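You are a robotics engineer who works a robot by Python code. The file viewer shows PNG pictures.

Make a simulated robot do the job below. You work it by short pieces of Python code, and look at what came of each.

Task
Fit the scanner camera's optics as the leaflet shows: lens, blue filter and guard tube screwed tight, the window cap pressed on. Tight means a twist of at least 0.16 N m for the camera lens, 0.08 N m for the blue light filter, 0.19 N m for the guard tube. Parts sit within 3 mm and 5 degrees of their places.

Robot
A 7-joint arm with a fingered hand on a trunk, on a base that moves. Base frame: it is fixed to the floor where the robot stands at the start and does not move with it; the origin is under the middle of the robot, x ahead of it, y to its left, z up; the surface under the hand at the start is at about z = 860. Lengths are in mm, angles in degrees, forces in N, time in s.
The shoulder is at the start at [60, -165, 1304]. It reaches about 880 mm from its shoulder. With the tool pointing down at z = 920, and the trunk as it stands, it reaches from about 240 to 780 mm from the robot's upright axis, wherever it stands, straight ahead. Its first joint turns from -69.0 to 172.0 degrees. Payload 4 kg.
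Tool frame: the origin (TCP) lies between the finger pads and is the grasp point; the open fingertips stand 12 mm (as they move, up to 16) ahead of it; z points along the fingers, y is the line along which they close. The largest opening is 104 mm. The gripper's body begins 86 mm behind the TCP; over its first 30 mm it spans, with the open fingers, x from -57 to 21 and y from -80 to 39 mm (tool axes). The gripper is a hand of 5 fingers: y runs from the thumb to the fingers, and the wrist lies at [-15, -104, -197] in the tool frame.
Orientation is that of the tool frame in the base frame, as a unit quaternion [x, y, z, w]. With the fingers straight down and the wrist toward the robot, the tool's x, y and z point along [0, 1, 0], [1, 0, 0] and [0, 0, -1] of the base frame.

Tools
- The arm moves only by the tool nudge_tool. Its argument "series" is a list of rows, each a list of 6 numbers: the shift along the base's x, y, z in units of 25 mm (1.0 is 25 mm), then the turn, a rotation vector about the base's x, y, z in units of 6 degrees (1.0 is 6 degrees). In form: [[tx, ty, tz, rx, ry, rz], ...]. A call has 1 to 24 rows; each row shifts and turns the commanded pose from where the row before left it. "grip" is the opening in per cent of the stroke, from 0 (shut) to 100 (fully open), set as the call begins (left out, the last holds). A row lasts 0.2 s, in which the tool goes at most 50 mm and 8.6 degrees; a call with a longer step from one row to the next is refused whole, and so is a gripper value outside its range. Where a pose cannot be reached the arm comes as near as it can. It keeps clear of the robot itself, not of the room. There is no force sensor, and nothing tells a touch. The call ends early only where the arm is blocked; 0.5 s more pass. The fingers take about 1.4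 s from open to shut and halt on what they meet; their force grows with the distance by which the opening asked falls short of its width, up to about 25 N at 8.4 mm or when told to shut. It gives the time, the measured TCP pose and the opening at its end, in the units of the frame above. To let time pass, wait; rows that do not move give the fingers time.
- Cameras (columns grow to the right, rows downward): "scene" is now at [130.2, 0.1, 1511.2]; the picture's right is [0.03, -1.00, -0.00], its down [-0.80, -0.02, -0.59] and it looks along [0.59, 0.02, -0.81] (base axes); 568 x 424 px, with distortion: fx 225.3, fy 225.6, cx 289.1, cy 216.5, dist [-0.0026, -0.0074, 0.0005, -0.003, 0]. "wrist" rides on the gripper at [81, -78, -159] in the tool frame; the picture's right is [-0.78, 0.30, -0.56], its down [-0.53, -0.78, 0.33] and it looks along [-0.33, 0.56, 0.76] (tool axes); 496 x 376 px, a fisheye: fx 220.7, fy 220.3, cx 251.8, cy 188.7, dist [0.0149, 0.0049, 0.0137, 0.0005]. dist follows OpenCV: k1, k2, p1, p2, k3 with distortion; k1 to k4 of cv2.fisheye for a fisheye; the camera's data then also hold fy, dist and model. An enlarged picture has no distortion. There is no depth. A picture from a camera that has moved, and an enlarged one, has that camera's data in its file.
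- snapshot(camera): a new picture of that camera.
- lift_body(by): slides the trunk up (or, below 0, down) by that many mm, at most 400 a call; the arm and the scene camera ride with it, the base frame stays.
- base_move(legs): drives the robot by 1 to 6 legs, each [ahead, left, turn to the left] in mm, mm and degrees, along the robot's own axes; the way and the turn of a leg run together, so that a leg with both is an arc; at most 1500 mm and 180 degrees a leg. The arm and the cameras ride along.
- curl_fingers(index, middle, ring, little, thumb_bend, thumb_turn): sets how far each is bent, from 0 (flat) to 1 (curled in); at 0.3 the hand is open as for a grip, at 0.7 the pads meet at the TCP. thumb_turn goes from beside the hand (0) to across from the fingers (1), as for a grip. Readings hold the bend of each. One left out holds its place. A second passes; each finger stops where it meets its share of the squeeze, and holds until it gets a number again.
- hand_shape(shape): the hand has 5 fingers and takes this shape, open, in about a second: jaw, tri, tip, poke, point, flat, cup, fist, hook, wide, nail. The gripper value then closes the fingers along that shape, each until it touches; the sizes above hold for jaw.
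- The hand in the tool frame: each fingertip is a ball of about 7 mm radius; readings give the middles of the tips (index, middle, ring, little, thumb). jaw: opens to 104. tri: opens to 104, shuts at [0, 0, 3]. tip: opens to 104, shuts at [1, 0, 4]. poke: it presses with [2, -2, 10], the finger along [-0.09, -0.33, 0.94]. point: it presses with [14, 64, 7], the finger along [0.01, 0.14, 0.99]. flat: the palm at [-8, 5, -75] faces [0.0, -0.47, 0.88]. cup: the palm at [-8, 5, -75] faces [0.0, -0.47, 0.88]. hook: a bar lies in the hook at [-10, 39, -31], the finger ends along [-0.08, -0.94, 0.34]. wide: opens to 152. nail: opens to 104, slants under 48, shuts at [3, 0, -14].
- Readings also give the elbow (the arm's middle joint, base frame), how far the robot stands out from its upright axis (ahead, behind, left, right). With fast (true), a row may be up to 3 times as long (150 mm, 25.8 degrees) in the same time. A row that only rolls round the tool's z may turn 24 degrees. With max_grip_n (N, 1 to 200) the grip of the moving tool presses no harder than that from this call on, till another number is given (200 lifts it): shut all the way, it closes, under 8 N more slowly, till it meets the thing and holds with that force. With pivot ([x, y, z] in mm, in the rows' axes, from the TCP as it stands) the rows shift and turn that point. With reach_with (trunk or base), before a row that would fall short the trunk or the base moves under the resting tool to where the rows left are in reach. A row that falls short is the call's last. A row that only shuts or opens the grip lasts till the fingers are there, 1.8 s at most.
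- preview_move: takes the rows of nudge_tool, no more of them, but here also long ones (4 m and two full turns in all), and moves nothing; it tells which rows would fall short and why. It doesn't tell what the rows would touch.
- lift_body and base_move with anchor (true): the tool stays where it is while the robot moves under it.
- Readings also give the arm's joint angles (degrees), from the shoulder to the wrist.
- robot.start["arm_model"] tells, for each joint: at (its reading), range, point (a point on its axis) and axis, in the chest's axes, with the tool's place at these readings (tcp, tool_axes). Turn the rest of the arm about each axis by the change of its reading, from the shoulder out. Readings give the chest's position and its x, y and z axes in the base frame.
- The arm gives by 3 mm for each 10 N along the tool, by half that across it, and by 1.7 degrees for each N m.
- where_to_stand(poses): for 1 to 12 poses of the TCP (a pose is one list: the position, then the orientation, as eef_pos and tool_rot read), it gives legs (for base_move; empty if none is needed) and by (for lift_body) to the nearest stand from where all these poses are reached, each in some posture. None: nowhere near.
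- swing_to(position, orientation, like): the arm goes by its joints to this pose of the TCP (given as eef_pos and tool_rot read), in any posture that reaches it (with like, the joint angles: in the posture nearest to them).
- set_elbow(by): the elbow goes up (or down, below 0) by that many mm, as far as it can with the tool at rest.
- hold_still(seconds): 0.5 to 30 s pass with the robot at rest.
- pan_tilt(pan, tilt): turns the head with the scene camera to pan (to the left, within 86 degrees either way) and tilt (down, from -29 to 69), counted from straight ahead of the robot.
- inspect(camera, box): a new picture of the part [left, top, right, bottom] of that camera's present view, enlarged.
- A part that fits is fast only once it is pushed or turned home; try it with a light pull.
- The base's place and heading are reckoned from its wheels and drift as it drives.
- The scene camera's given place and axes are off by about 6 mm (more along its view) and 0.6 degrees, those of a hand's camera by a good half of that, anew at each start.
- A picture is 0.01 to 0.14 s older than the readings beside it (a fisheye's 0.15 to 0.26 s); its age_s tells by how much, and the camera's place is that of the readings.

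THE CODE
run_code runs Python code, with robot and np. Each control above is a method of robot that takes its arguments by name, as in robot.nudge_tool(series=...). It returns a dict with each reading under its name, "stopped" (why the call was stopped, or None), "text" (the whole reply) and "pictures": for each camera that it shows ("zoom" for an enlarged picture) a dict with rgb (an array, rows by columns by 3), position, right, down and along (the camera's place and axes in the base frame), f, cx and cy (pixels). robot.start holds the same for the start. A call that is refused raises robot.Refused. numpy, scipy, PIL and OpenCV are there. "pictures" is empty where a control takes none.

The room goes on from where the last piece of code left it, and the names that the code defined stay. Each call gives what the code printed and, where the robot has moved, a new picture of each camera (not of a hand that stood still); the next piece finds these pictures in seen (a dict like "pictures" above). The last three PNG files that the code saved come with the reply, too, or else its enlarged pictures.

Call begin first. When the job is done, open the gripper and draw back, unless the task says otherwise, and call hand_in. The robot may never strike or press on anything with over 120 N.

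Request:
begin()

```text
The code runs in /workdir/runs/start0.
time: 0.0
eef_pos: [452.5, 6.1, 1191.4]
tool_rot: [0.707, 0.708, 0.001, -0.002]
gripper_width: 103.7
shape: jaw
bend: [0.3, 0.3, 0.3, 0.3, 0.3, 0.97]
fingertips: [[6.4, 58.7, 2.9], [-11.2, 59.1, 3.9], [-28.4, 58.2, -0.1], [-42.7, 57.4, -18.9], [0.3, -59.0, 1.9]]
joint angles: [146.3, 17.9, -130.8, 125.7, 85.5, -51.6, 102.6]
elbow: [255.3, -256.5, 1568.7]
trunk travel left (down, up): [-799.0, 111.0]
robot x, y, heading: [-0.4, -1.3, 0.0]
stands out: [529.0, 240.0, 240.0, 331.0]
chest position: [2.0, -3.1, 1302.6]
chest axes: [[1.0, 0.0, -0.0021], [0.0, 1.0, 0.0015], [0.0021, -0.0015, 1.0]]
head pan, tilt: [1.8, 53.5]
at 0 s; pictures: scene, wrist
```

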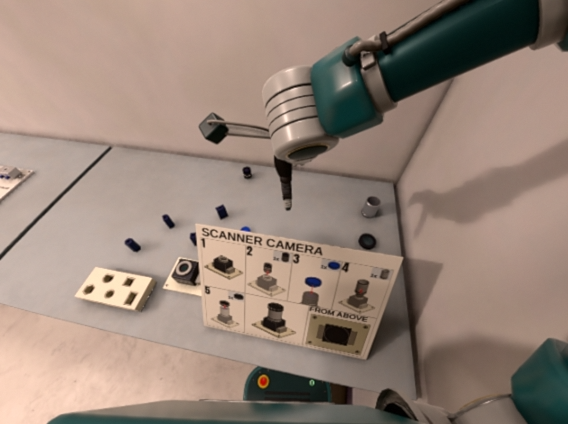

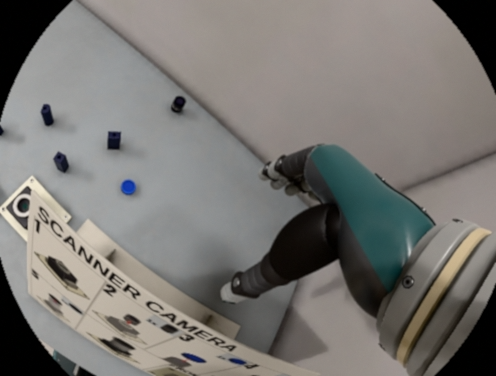

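```python
from PIL import Image
import cv2, json
print({k:v for k,v in robot.start.items() if k not in('pictures','text')})
def save(p,name,scale=1):
    im=Image.fromarray(p['rgb'] if isinstance(p,dict) else p)
    if scale!=1: im=im.resize((int(im.width*scale),int(im.height*scale)),Image.LANCZOS)
    im.save(name)
r=robot.inspect(camera='scene',box=[190,215,410,365])
print(r['text']); print({k:v for k,v in r['pictures']['zoom'].items() if k!='rgb'}, r['pictures']['zoom']['rgb'].shape)
save(r['pictures']['zoom'],'a.png')
r=robot.inspect(camera='scene',box=[60,150,260,320]); save(r['pictures']['zoom'],'b.png')
r=robot.inspect(camera='scene',box=[220,150,400,270]); save(r['pictures']['zoom'],'c.png')
```

```text
{'stopped': None, 'time': 0.0, 'eef_pos': [452.5, 6.1, 1191.4], 'tool_rot': [0.707, 0.708, 0.001, -0.002], 'gripper_width': 103.7, 'shape': 'jaw', 'bend': [0.3, 0.3, 0.3, 0.3, 0.3, 0.97], 'fingertips': [[6.4, 58.7, 2.9], [-11.2, 59.1, 3.9], [-28.4, 58.2, -0.1], [-42.7, 57.4, -18.9], [0.3, -59.0, 1.9]], 'joint angles': [146.3, 17.9, -130.8, 125.7, 85.5, -51.6, 102.6], 'elbow': [255.3, -256.5, 1568.7], 'trunk travel left (down, up)': [-799.0, 111.0], 'robot x, y, heading': [-0.4, -1.3, 0.0], 'stands out': [529.0, 240.0, 240.0, 331.0], 'chest position': [2.0, -3.1, 1302.6], 'chest axes': [[1.0, 0.0, -0.0021], [0.0, 1.0, 0.0015], [0.0021, -0.0015, 1.0]], 'head pan, tilt': [1.8, 53.5], 'arm_model': {'at': [146.27, 17.94, -130.76, 125.73, 85.54, -51.64, 102.62], 'range': [[-66.0, 170.0], [-23.0, 147.0], [-147.0, 147.0], [2.0, 144.0], [-164.0, 164.0], [-115.0, 115.0], [-172.0, 172.0]], 'point': [[57.3, -93.0, 0.2], [57.3, -163.0, 0.3], [111.0, -194.3, 81.1], [249.8, -252.9, 266.5], [290.6, -171.3, 216.0], [342.6, -5.0, 85.5], [375.8, -5.1, 41.7]], 'axis': [[0.0, -1.0, 0.0015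], [0.8329, -0.0008, -0.5535], [0.5266, -0.3068, 0.7928], [-0.5196, 0.622, 0.5858], [0.2387, 0.764, -0.5995], [0.7775, 0.2195, 0.5893], [0.6043, -0.0017, -0.7967]], 'slides': [False, False, False, False, False, False, False], 'tcp': [447.7, 9.6, -111.4], 'tool_axes': [[0.0002, 1.0, -0.0019], [1.0, -0.0002, 0.0031], [0.0031, -0.0019, -1.0]]}}
2.57 times; it has an f, cx and cy of its own
{'position': array([1.3020e+02, 1.0000e-01, 1.5112e+03]), 'right': array([ 0.0311, -0.9995, -0.0016]), 'down': array([-0.8049, -0.0241, -0.5929]), 'along': array([ 0.5926,  0.0197, -0.8053]), 'f': 578.5, 'cx': 253.5, 'cy': 20.6, 'age_s': 0.035} (421, 568, 3)
at 0 s; pictures: a.png, b.png, c.png
```

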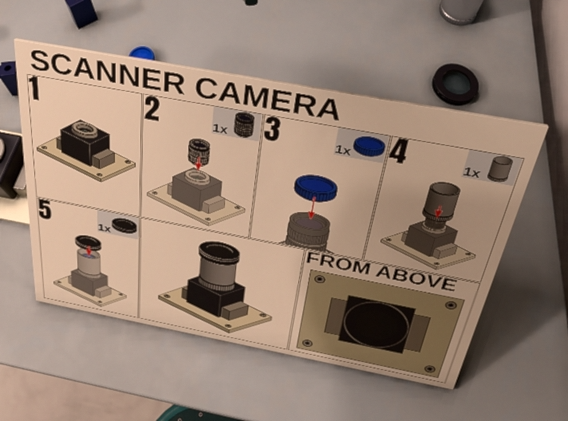

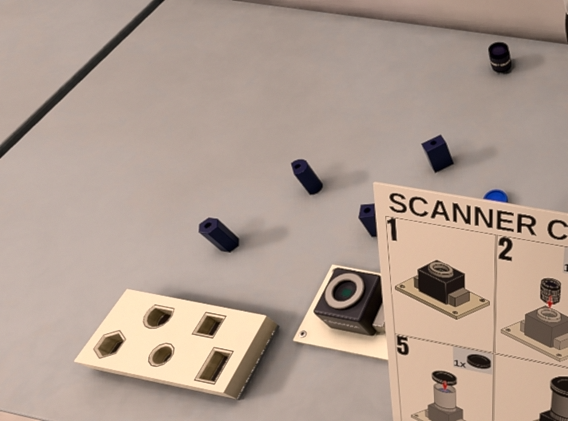

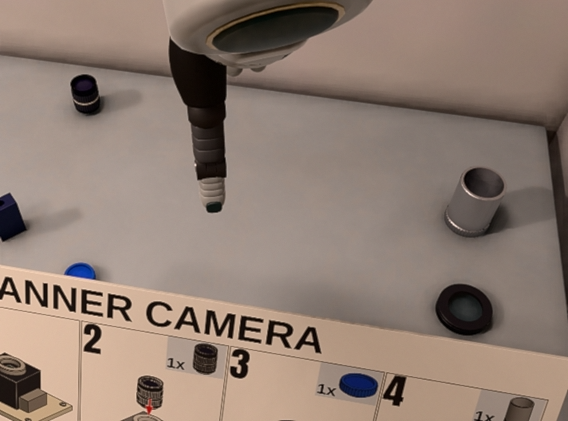

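```python
def zoom(cam,box,name=None,scale=1):
    r=robot.inspect(camera=cam,box=[int(round(b)) for b in box]); p=r['pictures']['zoom']
    if name: save(p,name,scale)
    return p
zoom('scene',[195,235,295,310],'a.png',1.6)
zoom('scene',[285,245,395,325],'b.png',1.6)
zoom('scene',[198,282,308,352],'c.png',1.6)
```

```text
at 0 s; pictures: a.png, b.png, c.png
```

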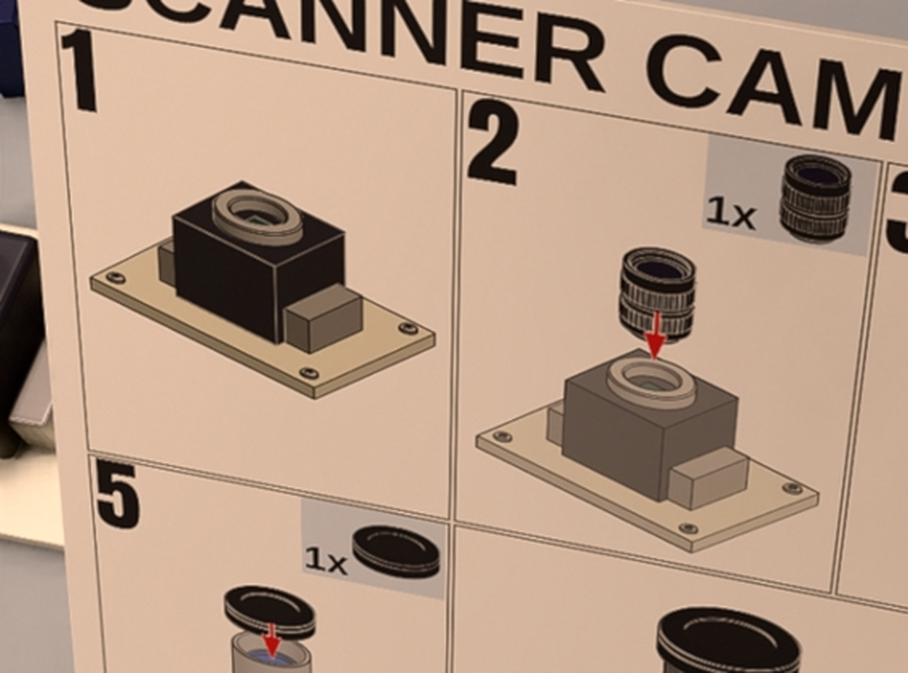

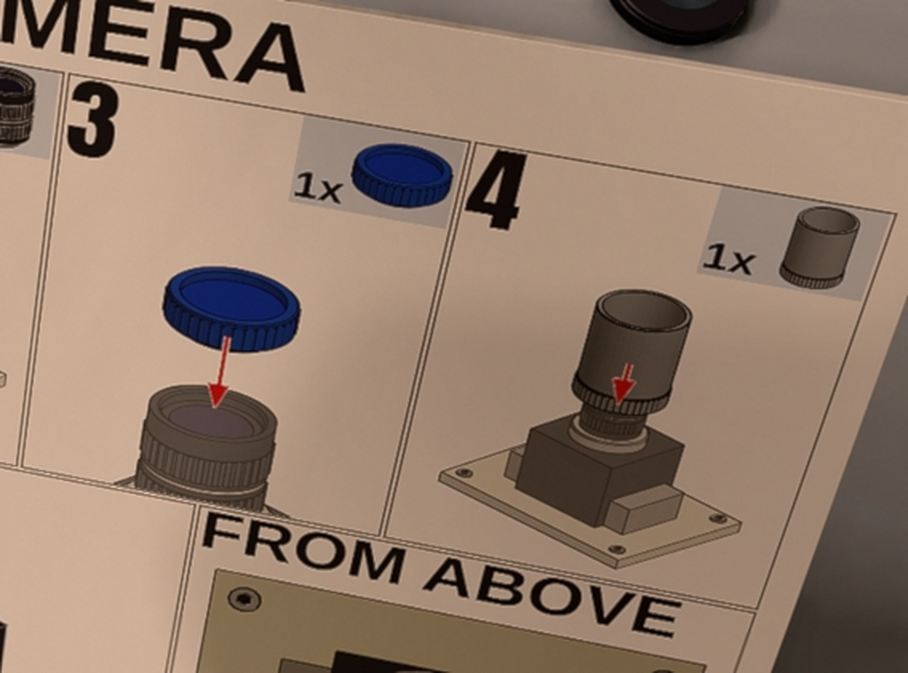

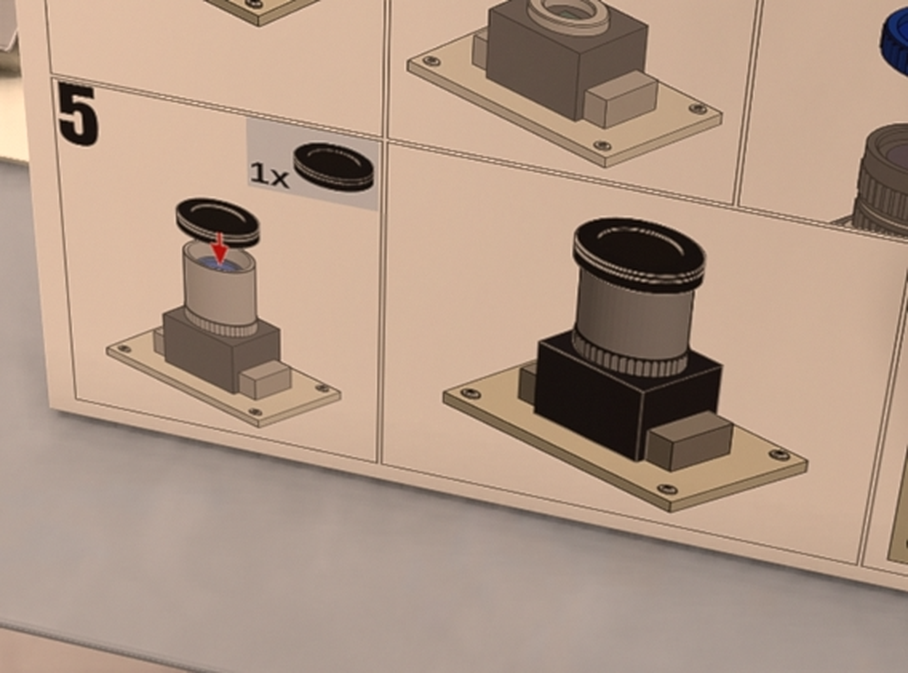

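```python
from scipy.spatial.transform import Rotation as Rot
np.set_printoptions(precision=2,suppress=True,linewidth=160)
for c in ('scene','wrist'):
    print({k:v for k,v in robot.start['pictures'][c].items() if k!='rgb'})
def ray(p,u,v):
    f=p['f']; fy=p.get('fy',f)
    K=np.array([[f,0,p['cx']],[0,fy,p['cy']],[0,0,1.]])
    pt=np.array([[[u,v]]],float)
    if 'dist' in p and p['dist'] is not None:
        if 'fish' in str(p.get('model','')):
            x,y=cv2.fisheye.undistortPoints(pt,K,np.array(p['dist'],float))[0,0]
        else:
            x,y=cv2.undistortPoints(pt,K,np.array(p['dist'],float))[0,0]
    else:
        x=(u-p['cx'])/f; y=(v-p['cy'])/fy
    d=x*np.array(p['right'])+y*np.array(p['down'])+np.array(p['along'])
    return np.array(p['position'],float), d/np.linalg.norm(d)
def hit(p,u,v,z):
    o,d=ray(p,u,v); return o+d*(z-o[2])/d[2]
def proj(p,X):
    X=np.atleast_2d(np.array(X,float))-np.array(p['position'])
    c=np.stack([X@np.array(p['right']),X@np.array(p['down']),X@np.array(p['along'])],1)
    f=p['f']; fy=p.get('fy',f)
    K=np.array([[f,0,p['cx']],[0,fy,p['cy']],[0,0,1.]])
    if 'dist' in p and p['dist'] is not None:
        if 'fish' in str(p.get('model','')):
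            return cv2.fisheye.projectPoints(c[None],np.zeros(3),np.zeros(3),K,np.array(p['dist'],float))[0][0]
        return cv2.projectPoints(c,np.zeros(3),np.zeros(3),K,np.array(p['dist'],float))[0][:,0]
    return np.stack([f*c[:,0]/c[:,2]+p['cx'],fy*c[:,1]/c[:,2]+p['cy']],1)
def tri(rays):
    A=np.zeros((3,3));b=np.zeros(3)
    for o,d in rays:
        M=np.eye(3)-np.outer(d,d);A+=M;b+=M@o
    X=np.linalg.solve(A,b)
    return X,[float(np.linalg.norm(np.cross(X-o,d))) for o,d in rays]
S=robot.start['pictures']['scene'];W=robot.start['pictures']['wrist']
for n,uv in dict(lens=(247,176),filt=(246,230),tube=(369,211),cap=(367,241),cam=(184,272),leafBL=(204,326),leafBR=(367,359),tabcorner=(396,181),front1=(0,303),front2=(415,394),board=(115,290)).items():
    print(n,hit(S,*uv,860))
print('lens',tri([ray(S,247,172),ray(W,178,104)]))
print('filt',tri([ray(S,246,230),ray(W,128,187)]))
print('leafTL',tri([ray(S,196,224),ray(W,31,192)]))
print('cam',tri([ray(S,183,267),ray(W,22,205)]))
```

```text
{'position': array([ 130.2,    0.1, 1511.2]), 'right': array([ 0.03, -1.  , -0.  ]), 'down': array([-0.8 , -0.02, -0.59]), 'along': array([ 0.59,  0.02, -0.81]), 'f': 225.3, 'cx': 289.1, 'cy': 216.5, 'fy': 225.6, 'dist': array([-0.  , -0.01,  0.  , -0.  ,  0.  ]), 'model': 'radial', 'age_s': 0.035}
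{'position': array([ 375.1,   86.9, 1349.8]), 'right': array([ 0.3 , -0.78,  0.56]), 'down': array([-0.78, -0.54, -0.33]), 'along': array([ 0.56, -0.33, -0.76]), 'f': 220.7, 'cx': 251.8, 'cy': 188.7, 'fy': 220.3, 'dist': array([0.01, 0.  , 0.01, 0.  ]), 'model': 'fisheye', 'age_s': 0.211}
lens [811.78 196.27 860.  ]
filt [547.5  162.15 860.  ]
tube [ 643.2  -275.97  860.  ]
cap [ 516.13 -246.62  860.  ]
cam [391.06 328.   860.  ]
leafBL [243.88 229.15 860.  ]
leafBR [ 181.31 -189.66  860.  ]
tabcorner [ 801.9  -414.47  860.  ]
front1 [279.36 828.14 860.  ]
front2 [ 114.8  -289.13  860.  ]
board [330.39 511.13 860.  ]
lens (array([781.95, 181.15, 912.46]), [3.5310058775770274, 3.531005877576987])
filt (array([533.54, 154.21, 883.01]), [2.343380308395064, 2.3433803083949996])
leafTL (array([ 390.12,  201.2 , 1123.36]), [1.3622382570442002, 1.3622382570440323])
cam (array([374.8 , 294.95, 935.02]), [2.126847562868957, 2.1268475628690116])
at 0 s; pictures: none, as the robot has not moved
```

```python
r=robot.pan_tilt(pan=55,tilt=55); print(r['text']); save(r['pictures']['scene'],'a.png',1.5); P1=r['pictures']['scene']
r=robot.pan_tilt(pan=-50,tilt=55); save(r['pictures']['scene'],'b.png',1.5); P2=r['pictures']['scene']
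r=robot.pan_tilt(pan=20,tilt=65); save(r['pictures']['scene'],'c.png',1.5); P3=r['pictures']['scene']
```

```text
time: 1.6
eef_pos: [452.7, 5.8, 1191.0]
tool_rot: [0.707, 0.708, 0.001, -0.002]
gripper_width: 103.7
shape: jaw
bend: [0.3, 0.3, 0.3, 0.3, 0.3, 0.97]
fingertips: [[6.4, 58.7, 2.9], [-11.2, 59.1, 3.9], [-28.4, 58.2, -0.1], [-42.7, 57.4, -18.9], [0.3, -59.0, 1.9]]
joint angles: [146.2, 18.0, -130.8, 125.7, 85.5, -51.6, 102.6]
elbow: [252.5, -255.6, 1568.3]
trunk travel left (down, up): [-799.0, 111.0]
robot x, y, heading: [-0.4, -1.3, 0.0]
stands out: [529.0, 240.0, 240.0, 331.0]
chest position: [2.0, -3.0, 1302.6]
chest axes: [[1.0, 0.0, -0.002], [0.0, 1.0, 0.0015], [0.002, -0.0015, 1.0]]
head pan, tilt: [54.9, 55.0]
Traceback (most recent call last):
  File "code4", line 2, in <module>
    r=robot.pan_tilt(pan=55,tilt=55); print(r['text']); save(r['pictures']['scene'],'a.png',1.5); P1=r['pictures']['scene']
                                                             ~~~~~~~~~~~~~^^^^^^^^^
KeyError: 'scene'
at 2 s; pictures: scene, wrist
```

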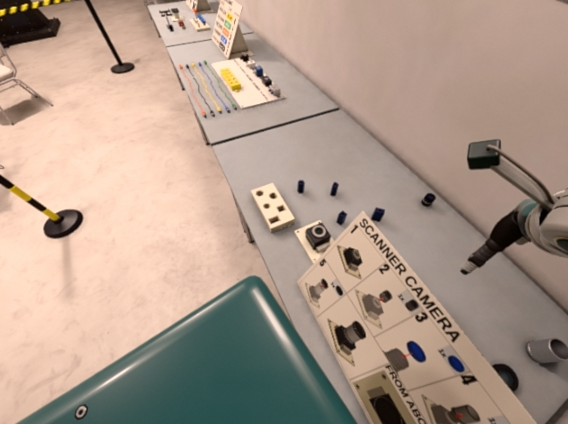

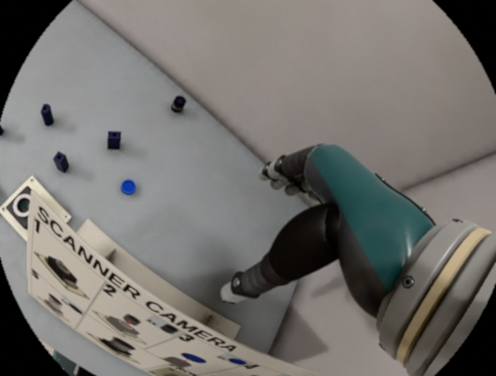

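```python
def snap(c):
    return robot.snapshot(camera=c)['pictures'][c]
P1=snap('scene')
robot.pan_tilt(pan=-60,tilt=50); P2=snap('scene'); save(P2,'b.png',1.5)
robot.pan_tilt(pan=85,tilt=60); P3=snap('scene'); save(P3,'c.png',1.5)
print(P1['position'],P2['position'],P3['position'])
print(hit(P1,60,222,0))
```

```text
[  96.4   59.5 1509.5] [  93.4  -72.4 1516.1] [  59.1   67.2 1503.3]
[-842.46 1951.47    0.  ]
at 7 s; pictures: scene, wrist, b.png, c.png
```

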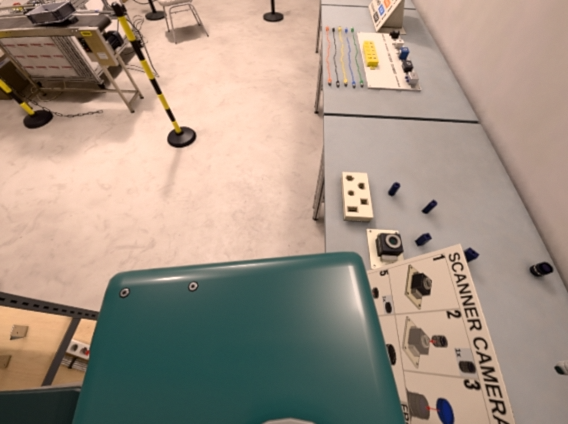

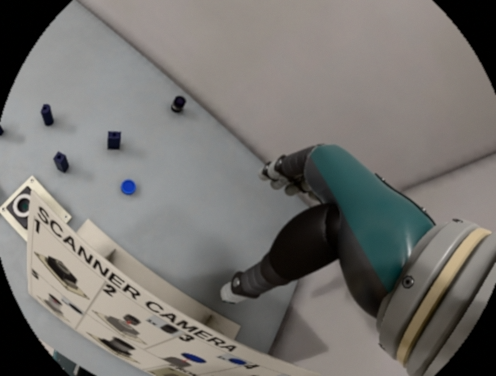

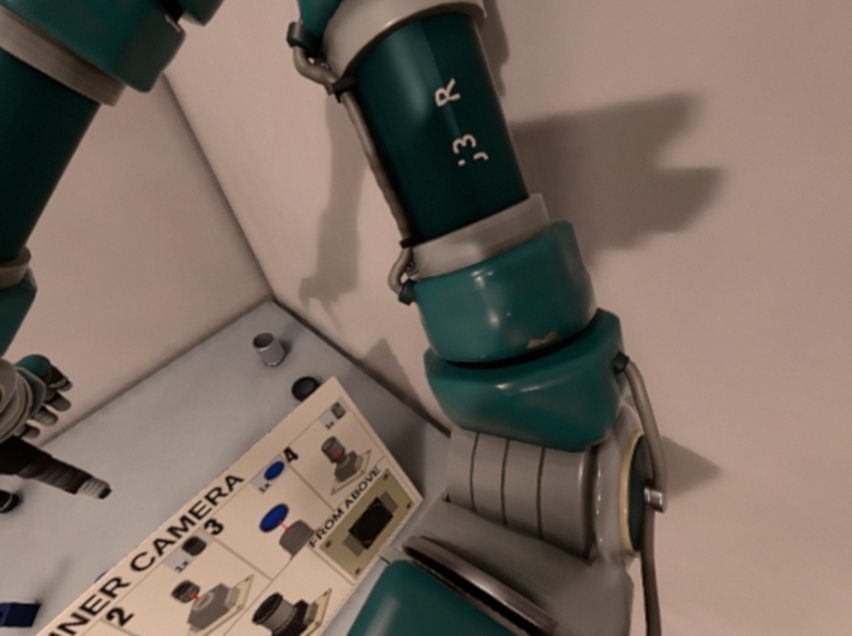

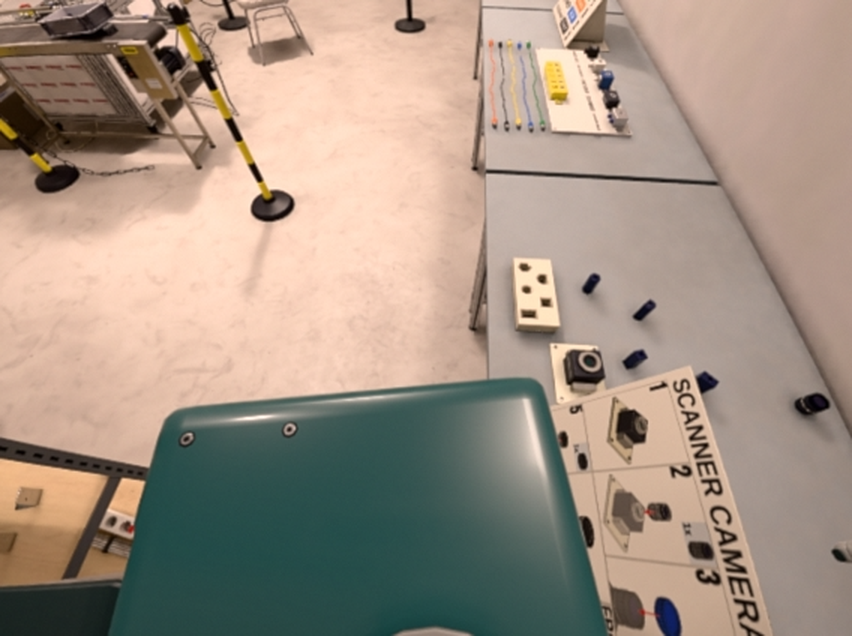

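```python
for z in (0,500,900,1200):
    print(z,[hit(P3,*uv,z) for uv in [(0,293),(100,313),(60,385),(80,320)]])
print('leg',hit(P3,315,219,0), hit(P3,318,112,0))
print('edge',hit(P3,325,250,860),hit(P3,324,114,860),hit(P3,479,121,860),hit(P3,565,290,860))
print('corner',tri([ray(S,396,181),ray(P2,181,199)]))
print('wall vertical',ray(S,455,70),ray(P2,110,50))
print('lens',tri([ray(P3,543,269),ray(W,178,104),ray(P1,429,199),ray(S,247,172)]))
print('leafTL',tri([ray(S,196,224),ray(W,31,192),ray(P1,362,210),ray(P3,460,244)]))
print('leafTR',tri([ray(S,403,257),ray(P2,222,252)]))
```

```text
0 [array([-1805.74,   529.95,     0.  ]), array([-1093.03,   354.54,     0.  ]), array([-1200.01,    -7.43,     0.  ]), array([-1204.04,   323.23,    -0.  ])]
500 [array([-1185.49,   376.04,   500.  ]), array([-709.83,  258.97,  500.  ]), array([-781.23,   17.39,  500.  ]), array([-783.92,  238.07,  500.  ])]
900 [array([-689.29,  252.91,  900.  ]), array([-403.27,  182.52,  900.  ]), array([-446.2 ,   37.25,  900.  ]), array([-447.82,  169.95,  900.  ])]
1200 [array([-317.14,  160.56, 1200.  ]), array([-173.35,  125.17, 1200.  ]), array([-194.93,   52.14, 1200.  ]), array([-195.75,  118.86, 1200.  ])]
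leg [329.2  898.18   0.  ] [ 552.78 2184.35    0.  ]
edge [189.26 312.83 860.  ] [295.1  956.72 860.  ] [979.61 853.83 860.  ] [856.66 128.42 860.  ]
corner (array([ 788.67, -407.2 ,  867.46]), [3.9128106537395513, 3.9128106537393195])
wall vertical (array([ 130.2,    0.1, 1511.2]), array([ 0.81, -0.51, -0.29])) (array([  93.4,  -72.4, 1516.1]), array([ 0.88, -0.44, -0.2 ]))
lens (array([831.66, 194.51, 860.68]), [2.8029864827817437, 5.326591928415112, 1.9836426313119606, 4.882186779848644])
leafTL (array([ 391.03,  204.11, 1119.17]), [1.8862785136203197, 2.175477865554867, 2.7838379607960904, 1.7402219078374055])
leafTR (array([ 327.28, -209.55, 1122.95]), [0.007368029898914844, 0.007368029898845042])
at 7 s; pictures: none, as the robot has not moved
```

```python
robot.pan_tilt(pan=0,tilt=55)
r=robot.base_move(legs=[[0,450,0]]); print(r['text'])
```

```text
time: 11.8
eef_pos: [450.6, 474.5, 1191.0]
tool_rot: [0.703, 0.711, 0.0, -0.001]
gripper_width: 103.7
shape: jaw
bend: [0.3, 0.3, 0.3, 0.3, 0.3, 0.97]
fingertips: [[6.4, 58.7, 2.9], [-11.2, 59.1, 3.9], [-28.4, 58.2, -0.1], [-42.7, 57.4, -18.9], [0.3, -59.0, 1.9]]
joint angles: [146.3, 18.1, -130.8, 125.7, 85.6, -51.6, 102.5]
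elbow: [254.5, 212.0, 1570.6]
trunk travel left (down, up): [-799.0, 111.0]
robot x, y, heading: [-1.2, 465.2, 0.5]
stands out: [529.0, 240.0, 240.0, 333.0]
chest position: [1.0, 461.0, 1303.8]
chest axes: [[0.9999, 0.0119, -0.0021], [-0.0119, 0.9999, 0.0025], [0.0021, -0.0025, 1.0]]
head pan, tilt: [0.1, 55.0]
at 12 s; pictures: scene, wrist
```

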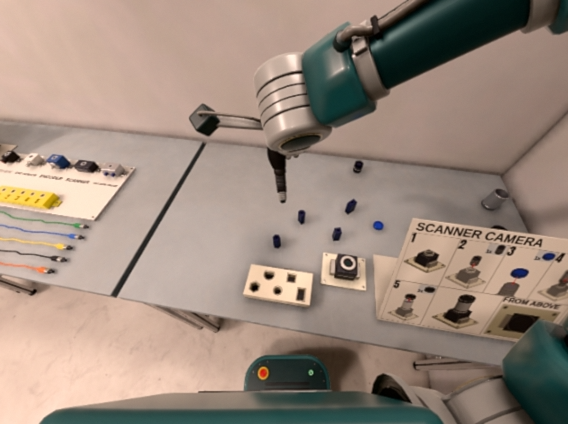

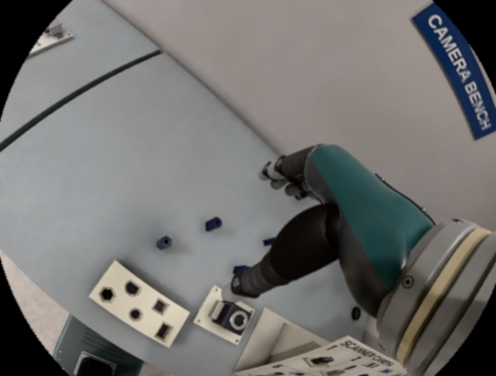

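```python
S2=seen['scene'];W2=seen['wrist']
Zc=zoom('scene',[305,232,400,303],'a.png',1.6)
Zl=zoom('scene',[320,150,420,245],'b.png',1.6)
Zw=zoom('wrist',[180,270,300,360],'c.png',1.6)
print({k:v for k,v in Zw.items() if k!='rgb'})
```

```text
{'position': array([ 371.9,  553.3, 1350.1]), 'right': array([ 0.3 , -0.78,  0.55]), 'down': array([-0.77, -0.54, -0.33]), 'along': array([ 0.56, -0.33, -0.76]), 'f': 711.6, 'cx': 299.4, 'cy': -247.6, 'age_s': 0.211}
at 12 s; pictures: a.png, b.png, c.png
```

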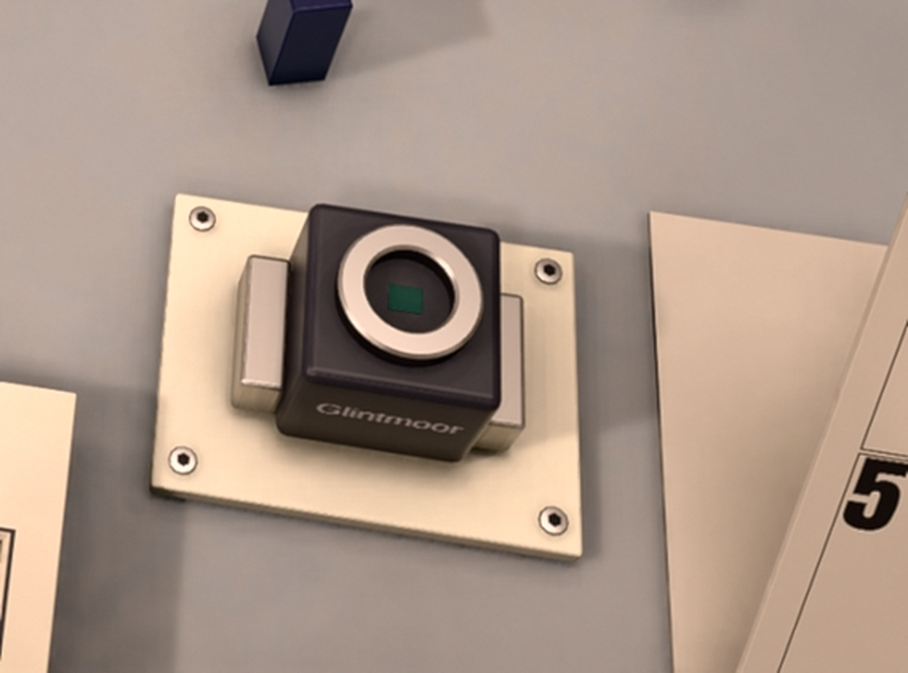

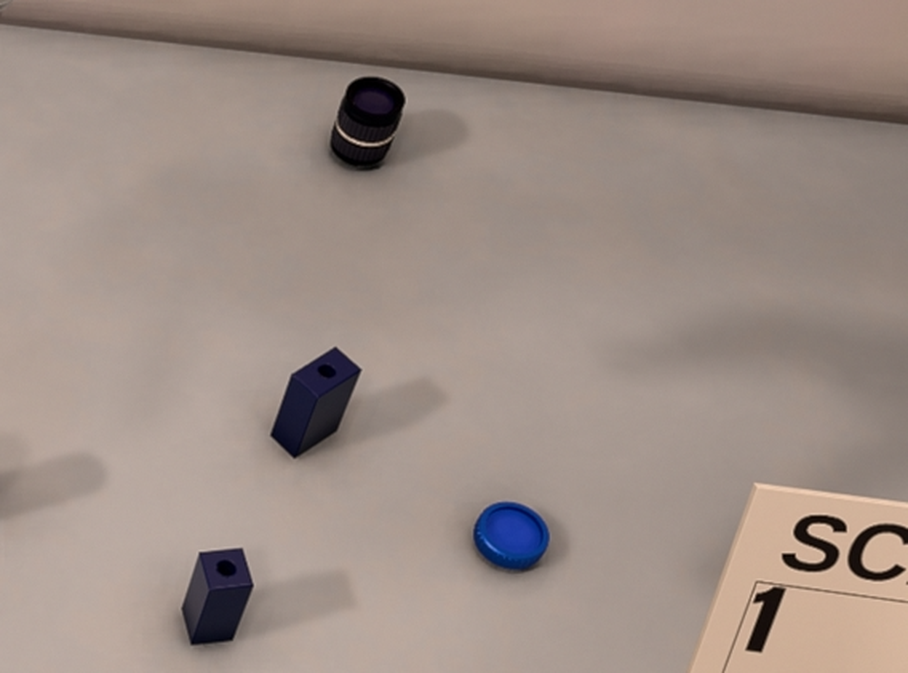

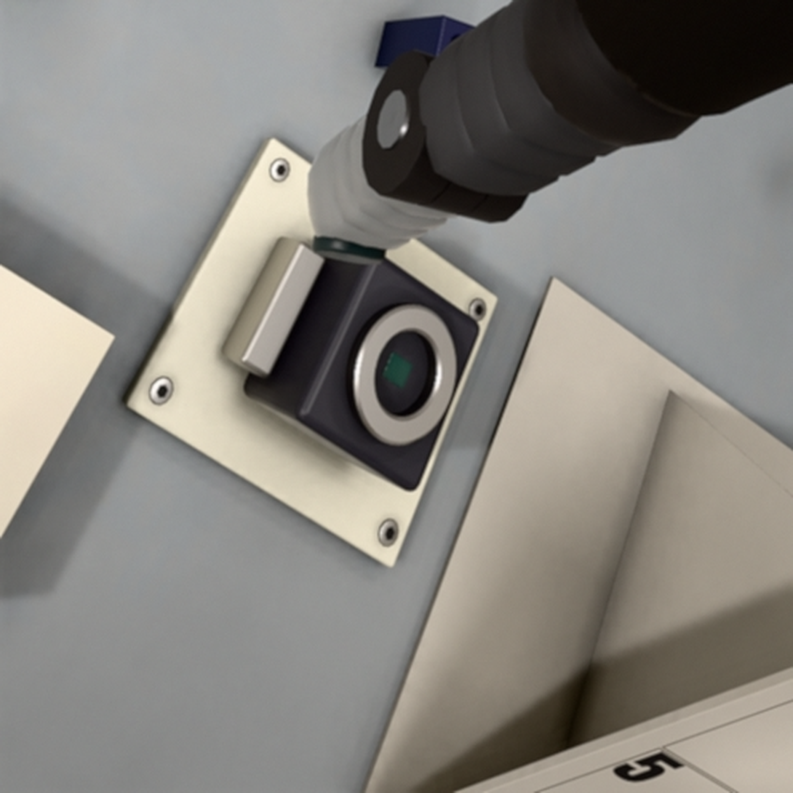

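```python
def zr(p,u,v,s=1.6): return ray(p,(u+.5)/s-.5,(v+.5)/s-.5)
pts={'ring':((410,291),(404,374)),'s1':((202,217),(279,169)),'s2':((548,270),(477,309)),'s3':((182,460),(161,390)),'s4':((553,520),(388,532)),'foot':((650,212),(554,277)),'sensor':((405,299),(396,370)),'board':((76,394),(114,336))}
for k,(a,b) in pts.items(): print(k,tri([zr(Zc,*a),zr(Zw,*b)]))
for k,uv in dict(lenstop=(375,98),lensbot=(361,152),filt=(512,530),peg1=(326,371),peg1b=(310,430),peg2=(226,568),peg2b=(210,625),leafTL=(756,484)).items():
    o,d=zr(Zl,*uv); print(k,[o+d*(z-o[2])/d[2] for z in (860,870,900,1120)])
```

```text
ring (array([374.4 , 305.48, 945.8 ]), [4.871261028630891, 4.871261028631054])
s1 (array([422.29, 352.85, 890.95]), [4.90809941435442, 4.908099414354383])
s2 (array([405.23, 247.23, 892.34]), [4.878437867082845, 4.878437867082754])
s3 (array([344.22, 364.43, 889.4 ]), [5.163077862052651, 5.163077862052617])
s4 (array([327.51, 258.53, 890.97]), [5.046425328646892, 5.046425328646903])
foot (array([428.37, 209.28, 886.84]), [5.14061229670832, 5.140612296708431])
sensor (array([374.61, 305.51, 939.87]), [5.011735227412874, 5.011735227412886])
board (array([354.85, 397.35, 913.51]), [5.0684919300240034, 5.068491930024136])
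lenstop [array([853.34, 178.68, 860.  ]), array([842.14, 183.05, 870.  ]), array([808.55, 196.15, 900.  ]), array([ 562.24,  292.27, 1120.  ])]
lensbot [array([807.67, 194.27, 860.  ]), array([797.18, 198.4 , 870.  ]), array([765.7 , 210.78, 900.  ]), array([ 534.87,  301.61, 1120.  ])]
filt [array([548.26, 162.73, 860.  ]), array([541.76, 167.34, 870.  ]), array([522.27, 181.19, 900.  ]), array([ 379.35,  282.7 , 1120.  ])]
peg1 [array([645.72, 238.29, 860.  ]), array([637.72, 241.74, 870.  ]), array([613.73, 252.09, 900.  ]), array([ 437.78,  328.  , 1120.  ])]
peg1b [array([607.46, 252.  , 860.  ]), array([600.05, 255.24, 870.  ]), array([577.82, 264.96, 900.  ]), array([ 414.84,  336.22, 1120.  ])]
peg2 [array([525.11, 303.63, 860.  ]), array([518.97, 306.08, 870.  ]), array([500.55, 313.41, 900.  ]), array([ 365.47,  367.18, 1120.  ])]
peg2b [array([493.91, 314.55, 860.  ]), array([488.25, 316.82, 870.  ]), array([471.27, 323.65, 900.  ]), array([ 346.77,  373.72, 1120.  ])]
leafTL [array([576.7 ,  36.54, 860.  ]), array([569.77,  43.09, 870.  ]), array([548.97,  62.77, 900.  ]), array([ 396.4 ,  207.05, 1120.  ])]
at 12 s; pictures: none, as the robot has not moved
```

```python
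R0=np.array([[0,1,0],[1,0,0],[0,0,-1.]])
def Ryaw(yaw,rx=0,ry=0): return Rot.from_euler('xyz',[rx,ry,0],degrees=True).as_matrix()@Rot.from_euler('z',yaw,degrees=True).as_matrix()@R0
last={'r':r}
def keep(r):
    last['r']=r; return r
def pose(r=None):
    r=r or last['r']; return np.array(r['eef_pos'],float),Rot.from_quat(r['tool_rot']).as_matrix()
def ypr(R):
    M=R@R0.T; z=R[:,2]
    yaw=np.degrees(np.arctan2(M[1,0]-M[0,1],M[0,0]+M[1,1]))
    return np.array([yaw,np.degrees(z[0]),np.degrees(z[1])])
def st(r=None):
    r=r or last['r']; p,R=pose(r)
    print('t',r['time'],'pos',p,'yaw,leanx,leany',ypr(R),'w',r['gripper_width'],'stopped',r['stopped'],'J',r['joint angles'],'elbow',r['elbow'])
def rows_between(p0,Ra,p1,Rb,step=25,rstep=6):
    d=np.array(p1,float)-p0; rv=np.degrees(Rot.from_matrix(Rb@Ra.T).as_rotvec())
    n=int(max(1,np.ceil(np.linalg.norm(d)/step),np.ceil(np.linalg.norm(rv)/rstep)))
    return [list(np.r_[d/n/25,rv/n/6]) for _ in range(n)]
def run_rows(rows,**kw):
    for i in range(0,len(rows),24):
        r=keep(robot.nudge_tool(series=[[float(x) for x in q] for q in rows[i:i+24]],**kw))
        if r['stopped']: print('STOPPED',r['stopped']); break
    return r
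def goto(p1,Rb,step=30,rstep=6,**kw):
    p0,Ra=pose(); return run_rows(rows_between(p0,Ra,p1,Rb,step,rstep),**kw)
def prev(plist):
    p0,Ra=pose(); rows=[]
    for p1,Rb in plist:
        rows+=rows_between(p0,Ra,p1,Rb,400,45); p0,Ra=np.array(p1,float),Rb
    r=robot.preview_move(series=[[float(x) for x in q] for q in rows]); print(r['text']); return r
keep(robot.hold_still(seconds=0.5)); st()
prev([([400,430,1100],Ryaw(0)),([400,430,1100],Ryaw(-45)),([400,430,1100],Ryaw(-90)),([400,430,1100],Ryaw(-120))])
prev([([375,305,1000],Ryaw(0)),([375,305,1000],Ryaw(-45)),([375,305,1000],Ryaw(-90)),([375,305,1000],Ryaw(-120))])
```

```text
t 12.3 pos [ 450.   476.3 1190.9] yaw,leanx,leany [0.65 0.   0.  ] w 103.7 stopped None J [146.3, 18.0, -130.7, 125.7, 85.6, -51.6, 102.5] elbow [253.7, 211.1, 1573.6]
would fall short: row 5 (row 5: joint 3, 7 at its end (1 is at the shoulder); short by 1.0 mm and 4.0 degrees; another posture of the arm reaches the last pose; with reach_with the robot looks for a place from which the rows are in reach)
fingertips at the last pose, as now bent (base frame): [[375.0, 377.0, 1097.0], [360.0, 385.0, 1096.0], [345.0, 393.0, 1100.0], [333.0, 402.0, 1119.0], [429.0, 481.0, 1098.0]]
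would fall short: row 1, 2, 4, 5 (row 1: joint 4 at its end (1 is at the shoulder); short by 88.0 mm and 0.0 degrees; another posture of the arm reaches the last pose; with reach_with the robot looks for a place from which the rows are in reach)
fingertips at the last pose, as now bent (base frame): [[350.0, 252.0, 997.0], [335.0, 260.0, 996.0], [320.0, 268.0, 1000.0], [308.0, 277.0, 1019.0], [404.0, 356.0, 998.0]]
at 12 s; pictures: scene, wrist
```

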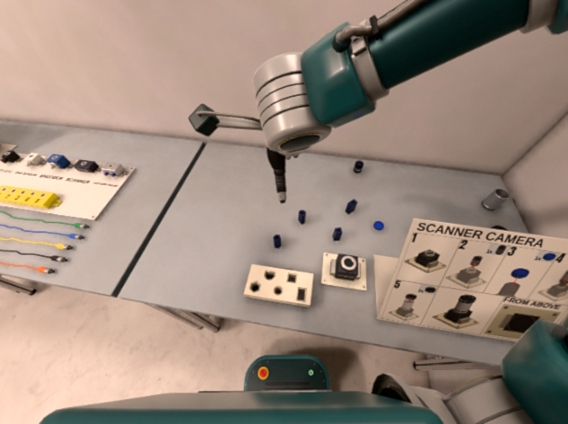

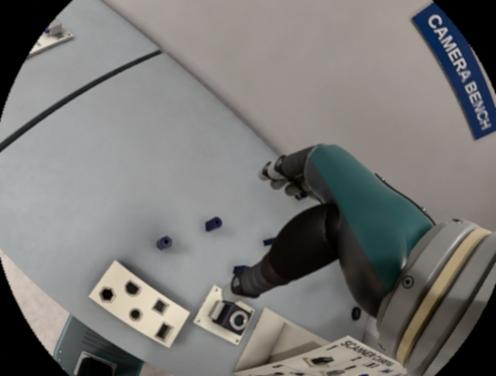

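```python
AM=robot.start['arm_model']
Q0=np.array(AM['at']);RNG=np.array(AM['range']);PT=np.array(AM['point']);AX=np.array(AM['axis']);AX/=np.linalg.norm(AX,axis=1)[:,None]
TC=np.array(AM['tcp']);TA=np.array(AM['tool_axes']).T
def rodr(a,t):
    K=np.array([[0,-a[2],a[1]],[a[2],0,-a[0]],[-a[1],a[0],0]]); return np.eye(3)+np.sin(t)*K+(1-np.cos(t))*K@K
def fk(q):
    R=np.eye(3);t=np.zeros(3);pts=[];axs=[]
    for i in range(7):
        pts.append(R@PT[i]+t);axs.append(R@AX[i])
        Ri=rodr(AX[i],np.radians(q[i]-Q0[i])); t=R@(PT[i]-Ri@PT[i])+t; R=R@Ri
    return R@TC+t,R@TA,np.array(pts),np.array(axs)
def chest(r=None):
    r=r or last['r']; return np.array(r['chest position']),np.array(r['chest axes']).T
def ik(p,R,q,cp,cR,it=60,null=0.0):
    p=cR.T@(np.array(p,float)-cp);R=cR.T@R;q=np.array(q,float)
    for _ in range(it):
        t,Rr,pts,axs=fk(q)
        e=np.r_[(p-t)/300,Rot.from_matrix(R@Rr.T).as_rotvec()]
        J=np.vstack([np.cross(axs,t-pts).T/300,axs.T])
        if np.linalg.norm(e)<2e-4 and null==0: break
        Ji=J.T@np.linalg.inv(J@J.T+1e-4*np.eye(6))
        dq=Ji@e
        if null:
            m=(q-RNG.mean(1))/(RNG[:,1]-RNG[:,0])*2
            dq+=(np.eye(7)-Ji@J)@(-null*m**5)
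        s=max(1,np.abs(dq).max()/0.25); q=np.clip(q+np.degrees(dq)/s,RNG[:,0],RNG[:,1])
    t,Rr,pts,axs=fk(q)
    return q,np.linalg.norm(p-t)+np.degrees(Rot.from_matrix(R@Rr.T).magnitude()),pts@cR.T+cp
cp,cR=chest(); t,Rr,pts,_=fk(last['r']['joint angles']); print(cR@t+cp,pts@cR.T+cp)
print(np.array(last['r']['chest axes']))
# leaflet cloud
TL=np.array([392,206,1122.]);TR=np.array([328,-210,1122.]);BL=np.array([240,228,865.]);BR=BL+TR-TL
LEAF=np.array([BL+(BR-BL)*a+(TL-BL)*b for a in np.linspace(0,1,30) for b in np.linspace(0,1,20)])
def segd(P,a,b):
    d=b-a; s=np.clip((P-a)@d/(d@d),0,1); return np.linalg.norm(P-a-s[:,None]*d,axis=1).min()
def clear(p,R,pts):
    p=np.array(p,float); W_=lambda v:p+R@np.array(v,float)
    return dict(fore=segd(LEAF,pts[3],pts[5])-50,wrist=segd(LEAF,pts[5],W_([-15,-30,-100]))-50,cam=segd(LEAF,W_([81,-78,-159]),W_([0,-90,-180]))-28,
      fing=min(segd(LEAF,W_([x,60,0]),W_([x,25,-90])) for x in (10,-45))-14,thumb=segd(LEAF,W_([0,-60,0]),W_([0,-50,-90]))-15)
def sweep(bx,by,hd,cz,P,yaws,verbose=False):
    cp=np.array([bx,by,cz]);cR=Rot.from_euler('z',hd,degrees=True).as_matrix()
    q=np.array(Q0);out=[]
    for y in yaws:
        q,e,pts=ik(P,Ryaw(y),q,cp,cR,it=25,null=0.3); q,e,pts=ik(P,Ryaw(y),q,cp,cR)
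        c=min(clear(P,Ryaw(y),pts).values()); m=min((q-RNG[:,0]).min(),(RNG[:,1]-q).min())
        out.append((y,e,c,m))
        if verbose: print(y,'err %.1f clear %.0f margin %.0f'%(e,c,m),q.round(0),pts[3].round(0))
    return np.array(out)
yaws=list(range(20,-141,-20))
for b in [(0,465,0,1410),(-100,465,0,1400),(-80,600,0,1400),(-80,600,0,1300),(0,700,-20,1400),(0,750,-30,1350),(30,800,-45,1350),(-50,650,-8,1350)]:
    print(b); sweep(*b,[375,305,975],yaws,True)
```

```text
[ 447.25  478.21 1191.48] [[  58.31  370.4  1303.13]
 [  59.15  300.4  1303.12]
 [ 113.33  269.52 1383.76]
 [ 253.07  212.06 1568.81]
 [ 292.84  294.31 1518.54]
 [ 342.73  461.65 1388.54]
 [ 375.84  462.11 1344.67]]
[[ 1.    0.01 -0.  ]
 [-0.01  1.    0.  ]
 [ 0.   -0.    1.  ]]
(0, 465, 0, 1410)
20 err 0.0 clear 21 margin 17 [ 49.  68. -97. 127.  10. -47.  71.] [ 165.   -7. 1315.]
0 err 0.0 clear 31 margin 15 [ 30.  63. -77. 129.   5. -66.  82.] [ 148.    8. 1264.]
-20 err 0.0 clear 35 margin 15 [ 20.  54. -65. 129.   2. -85.  91.] [ 140.   37. 1213.]
-40 err 0.0 clear 29 margin 13 [  11.   42.  -52.  126.   -3. -102.   95.] [ 121.   86. 1155.]
-60 err 0.0 clear 25 margin 10 [  -7.    9.  -23.  122.  -32. -105.   74.] [  35.  255. 1074.]
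-80 err 0.0 clear 21 margin 11 [  -7.  -12.  -11.  116.  -52. -103.   73.] [  37.  375. 1078.]
-100 err 0.0 clear 25 margin 5 [  -2.  -18.   -6.  109.  -58. -110.   85.] [  69.  409. 1087.]
-120 err 10.0 clear 38 margin 0 [   5.  -23.    3.  103.  -63. -115.   98.] [ 104.  433. 1100.]
-140 err 70.5 clear 35 margin 0 [  12.  -23.   13.   99.  -67. -115.  110.] [ 142.  430. 1106.]
(-100, 465, 0, 1400)
20 err 0.0 clear 21 margin 31 [ 61.  60. -97. 113.  28. -42.  60.] [ 118.   16. 1308.]
0 err 0.0 clear 31 margin 29 [ 44.  56. -78. 115.  19. -62.  74.] [ 103.   30. 1256.]
-20 err 0.0 clear 35 margin 29 [ 37.  49. -70. 115.  14. -80.  87.] [ 106.   56. 1218.]
-40 err 0.0 clear 29 margin 19 [ 36.  42. -66. 112.  13. -96. 100.] [ 119.   87. 1192.]
-60 err 0.0 clear 25 margin 7 [  39.   36.  -67.  106.   16. -108.  115.] [ 142.  115. 1183.]
-80 err 0.0 clear 21 margin 1 [  49.   34.  -76.   99.   32. -114.  139.] [ 182.  130. 1210.]
-100 err 0.0 clear 25 margin 3 [  61.   31.  -90.   91.   54. -112.  162.] [ 222.  143. 1256.]
-120 err 9.5 clear 38 margin 0 [  58.   28.  -81.   83.   59. -115.  172.] [ 220.  157. 1238.]
-140 err 55.9 clear 35 margin 0 [  49.   25.  -63.   77.   55. -115.  172.] [ 203.  176. 1201.]
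(-80, 600, 0, 1400)
20 err 0.0 clear 21 margin 36 [ 61.  77. -99. 108.  44. -24.  38.] [  59.  110. 1352.]
0 err 0.0 clear 31 margin 31 [ 41.  75. -77. 113.  25. -41.  67.] [  50.  113. 1324.]
-20 err 0.0 clear 35 margin 29 [ 32.  70. -67. 115.  20. -60.  84.] [  55.  123. 1293.]
-40 err 0.0 clear 29 margin 29 [ 29.  63. -60. 115.  18. -78.  97.] [  68.  141. 1258.]
-60 err 0.0 clear 25 margin 21 [ 30.  56. -58. 111.  20. -94. 110.] [  89.  163. 1231.]
-80 err 0.0 clear 21 margin 10 [  37.   52.  -62.  106.   27. -105.  126.] [ 120.  181. 1227.]
-100 err 0.0 clear 25 margin 5 [  48.   49.  -73.   98.   41. -110.  146.] [ 156.  191. 1246.]
-120 err 0.0 clear 38 margin 6 [  57.   47.  -83.   90.   58. -109.  165.] [ 186.  201. 1271.]
-140 err 11.3 clear 35 margin 0 [  49.   43.  -67.   82.   59. -115.  172.] [ 179.  217. 1237.]
(-80, 600, 0, 1300)
20 err 0.0 clear 21 margin 27 [ 72.  85. -95. 117.  62. -35.  25.] [  24.  100. 1284.]
0 err 0.0 clear 31 margin 21 [ 56.  83. -79. 123.  42. -49.  58.] [  30.  102. 1270.]
-20 err 0.0 clear 35 margin 19 [ 49.  78. -71. 125.  34. -67.  80.] [  49.  108. 1248.]
-40 err 0.0 clear 29 margin 19 [ 49.  71. -69. 125.  32. -85.  97.] [  78.  121. 1223.]
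-60 err 0.0 clear 25 margin 16 [ 58.  65. -77. 121.  37. -99. 115.] [ 116.  137. 1219.]
-80 err 0.0 clear 21 margin 9 [  71.   60.  -91.  115.   49. -106.  136.] [ 156.  153. 1241.]
-100 err 0.0 clear 25 margin 7 [  81.   55. -102.  108.   64. -108.  155.] [ 187.  171. 1265.]
-120 err 0.0 clear 38 margin 2 [  87.   51. -108.  100.   78. -107.  170.] [ 206.  186. 1283.]
-140 err 14.8 clear 35 margin 0 [ 107.   40. -140.   92.  106.  -89.  172.] [ 240.  230. 1365.]
(0, 700, -20, 1400)
20 err 53.4 clear 21 margin 0 [ 102.   56. -147.  101.   40.   -1.   50.] [  92.  201. 1428.]
0 err 0.0 clear 31 margin 38 [ 54.  69. -88. 106.  41. -32.  41.] [   1.  197. 1319.]
-20 err 0.0 clear 35 margin 33 [ 41.  65. -72. 111.  26. -50.  65.] [  -4.  207. 1284.]
-40 err 0.0 clear 29 margin 32 [ 35.  60. -65. 112.  19. -68.  81.] [   8.  221. 1251.]
-60 err 0.0 clear 25 margin 30 [ 33.  53. -61. 110.  17. -85.  95.] [  31.  239. 1222.]
-80 err 0.0 clear 21 margin 16 [ 36.  47. -62. 106.  19. -99. 110.] [  62.  253. 1208.]
-100 err 0.0 clear 25 margin 7 [  44.   43.  -68.   99.   28. -108.  129.] [ 100.  258. 1218.]
-120 err 0.0 clear 38 margin 5 [  55.   40.  -80.   91.   46. -110.  150.] [ 140.  257. 1249.]
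-140 err 0.0 clear 35 margin 4 [  64.   38.  -90.   83.   63. -108.  168.] [ 169.  260. 1277.]
(0, 750, -30, 1350)
20 err 2.2 clear 21 margin 0 [ 105.   47. -147.   92.  -30.   12.  121.] [  54.  254. 1398.]
0 err 0.0 clear 31 margin 5 [ 103.   50. -142.  100.   55.  -15.   49.] [  36.  248. 1387.]
-20 err 0.0 clear 35 margin 39 [ 63.  59. -87. 105.  41. -48.  53.] [ -26.  250. 1265.]
-40 err 0.0 clear 29 margin 37 [ 54.  55. -75. 107.  31. -66.  72.] [ -15.  262. 1229.]
-60 err 0.0 clear 25 margin 32 [ 52.  49. -73. 106.  26. -83.  89.] [  13.  273. 1210.]
-80 err 0.0 clear 21 margin 20 [ 57.  43. -77. 101.  29. -95. 107.] [  50.  280. 1212.]
-100 err 0.0 clear 25 margin 13 [  66.   38.  -87.   94.   41. -102.  127.] [  91.  283. 1237.]
-120 err 0.0 clear 38 margin 11 [  74.   33.  -97.   85.   57. -104.  145.] [ 129.  292. 1267.]
-140 err 0.0 clear 35 margin 11 [  79.   28. -103.   76.   72. -104.  160.] [ 157.  304. 1286.]
(30, 800, -45, 1350)
20 err 0.0 clear 21 margin 15 [  94.   35. -132.   78.  -34.   25.  118.] [  29.  312. 1360.]
0 err 35.7 clear 31 margin 0 [ 105.   28. -147.   87.  -21.    4.  131.] [  61.  327. 1414.]
-20 err 0.0 clear 35 margin 39 [  81.   44. -108.   93.   53.  -36.   46.] [ -20.  308. 1303.]
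-40 err 0.0 clear 29 margin 48 [ 63.  42. -83.  96.  36. -59.  61.] [ -28.  326. 1231.]
-60 err 0.0 clear 25 margin 39 [ 58.  37. -77.  96.  28. -76.  78.] [  -6.  339. 1204.]
-80 err 0.0 clear 21 margin 26 [ 59.  31. -78.  92.  27. -89.  95.] [  28.  347. 1201.]
-100 err 0.0 clear 25 margin 17 [ 65.  26. -84.  85.  34. -98. 114.] [  67.  350. 1219.]
-120 err 0.0 clear 38 margin 13 [  72.   20.  -93.   75.   49. -102.  132.] [ 106.  356. 1249.]
-140 err 0.0 clear 35 margin 11 [  76.   14. -100.   63.   64. -104.  147.] [ 140.  370. 1269.]
(-50, 650, -8, 1350)
20 err 0.0 clear 21 margin 34 [ 67.  78. -97. 110.  66. -28.  13.] [  17.  144. 1315.]
0 err 0.0 clear 31 margin 29 [ 50.  77. -78. 115.  40. -41.  51.] [  11.  146. 1294.]
-20 err 0.0 clear 35 margin 25 [ 41.  73. -69. 119.  29. -58.  74.] [  21.  152. 1269.]
-40 err 0.0 clear 29 margin 25 [ 39.  67. -65. 119.  25. -77.  90.] [  41.  164. 1240.]
-60 err 0.0 clear 25 margin 22 [ 43.  61. -67. 116.  27. -93. 106.] [  73.  178. 1222.]
-80 err 0.0 clear 21 margin 12 [  53.   56.  -76.  111.   35. -103.  125.] [ 113.  189. 1230.]
-100 err 0.0 clear 25 margin 8 [  65.   52.  -89.  104.   50. -107.  146.] [ 152.  200. 1256.]
-120 err 0.0 clear 38 margin 8 [  73.   48.  -98.   96.   66. -107.  163.] [ 180.  211. 1279.]
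-140 err 5.2 clear 35 margin 0 [  67.   46.  -87.   88.   72. -113.  172.] [ 182.  220. 1255.]
at 12 s; pictures: none, as the robot has not moved
```

```python
keep(robot.lift_body(by=50))
r=keep(robot.base_move(legs=[[-45,180,0],[0,0,-8.5]])); print(r['robot x, y, heading']); st()
r=keep(robot.set_elbow(by=-250)); st()
r=keep(robot.pan_tilt(pan=-30,tilt=55))
```

```text
[-49.0, 636.0, -7.7]
t 15.9 pos [ 401.3  582.6 1240.3] yaw,leanx,leany [-7.79 -0.15  0.17] w 103.7 stopped None J [146.4, 18.1, -130.7, 125.5, 86.1, -51.6, 102.0] elbow [166.7, 345.7, 1616.7]
t 18.0 pos [ 401.8  582.7 1241.4] yaw,leanx,leany [-7.87 -0.15  0.17] w 103.7 stopped None J [92.4, 30.5, -76.4, 126.0, 62.8, -102.6, 88.9] elbow [264.2, 271.7, 1373.1]
at 19 s; pictures: scene, wrist
```

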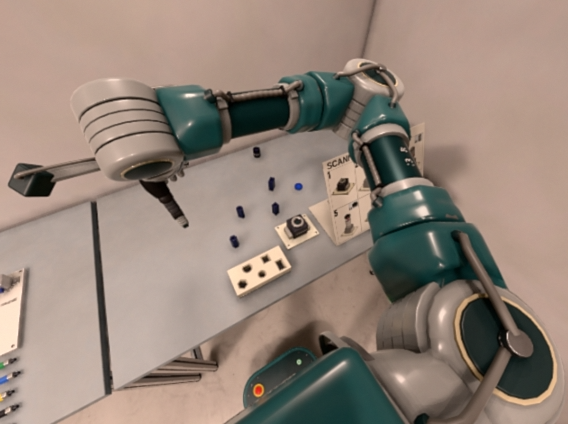

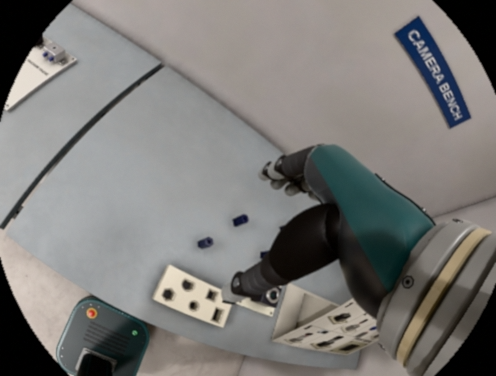

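```python
def chk(p,R):
    cp,cR=chest(); p0,Ra=pose(); q=np.array(last['r']['joint angles']); worst=1e9
    rv=Rot.from_matrix(R@Ra.T).as_rotvec()
    for s in np.linspace(0,1,9):
        pp=p0+(np.array(p)-p0)*s; RR=Rot.from_rotvec(rv*s).as_matrix()@Ra
        q,e,pts=ik(pp,RR,q,cp,cR); c=clear(pp,RR,pts); worst=min(worst,min(c.values()))
    return worst,e,q.round(0)
def zoom_at(cam,X,half,name=None,scale=1,base=None):
    b=base or snap(cam); u,v=proj(b,X)[0]; H,Wd=b['rgb'].shape[:2]
    hx=half; hy=half*H/Wd
    u=np.clip(u,hx,Wd-hx); v=np.clip(v,hy,H-hy)
    return zoom(cam,[u-hx,v-hy,u+hx,v+hy],name,scale)
RING=np.array([375,305,940.])
print(chk([400,360,1100],Ryaw(-20)))
goto([400,360,1100],Ryaw(-20)); keep(robot.hold_still(seconds=0.6)); st()
CAL=[]
def calshot(X=None,half=70):
    X=np.array([375,305,905.]) if X is None else X
    b=snap('wrist'); z=zoom_at('wrist',X,half,base=b); CAL.append(dict(z=z,full=b,r=last['r'])); return z
save(calshot(),'a.png',1.6)
```

```text
(np.float64(88.61646074951449), np.float64(0.004630764964652783), array([ 75.,  68., -85., 128.,  44., -77.,  78.]))
t 22.3 pos [ 398.6  357.8 1100.8] yaw,leanx,leany [-20.11   0.13  -0.19] w 103.5 stopped None J [72.5, 68.2, -82.9, 128.8, 42.8, -77.4, 78.0] elbow [83.9, 145.3, 1320.5]
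at 22 s; pictures: scene, wrist, a.png
```

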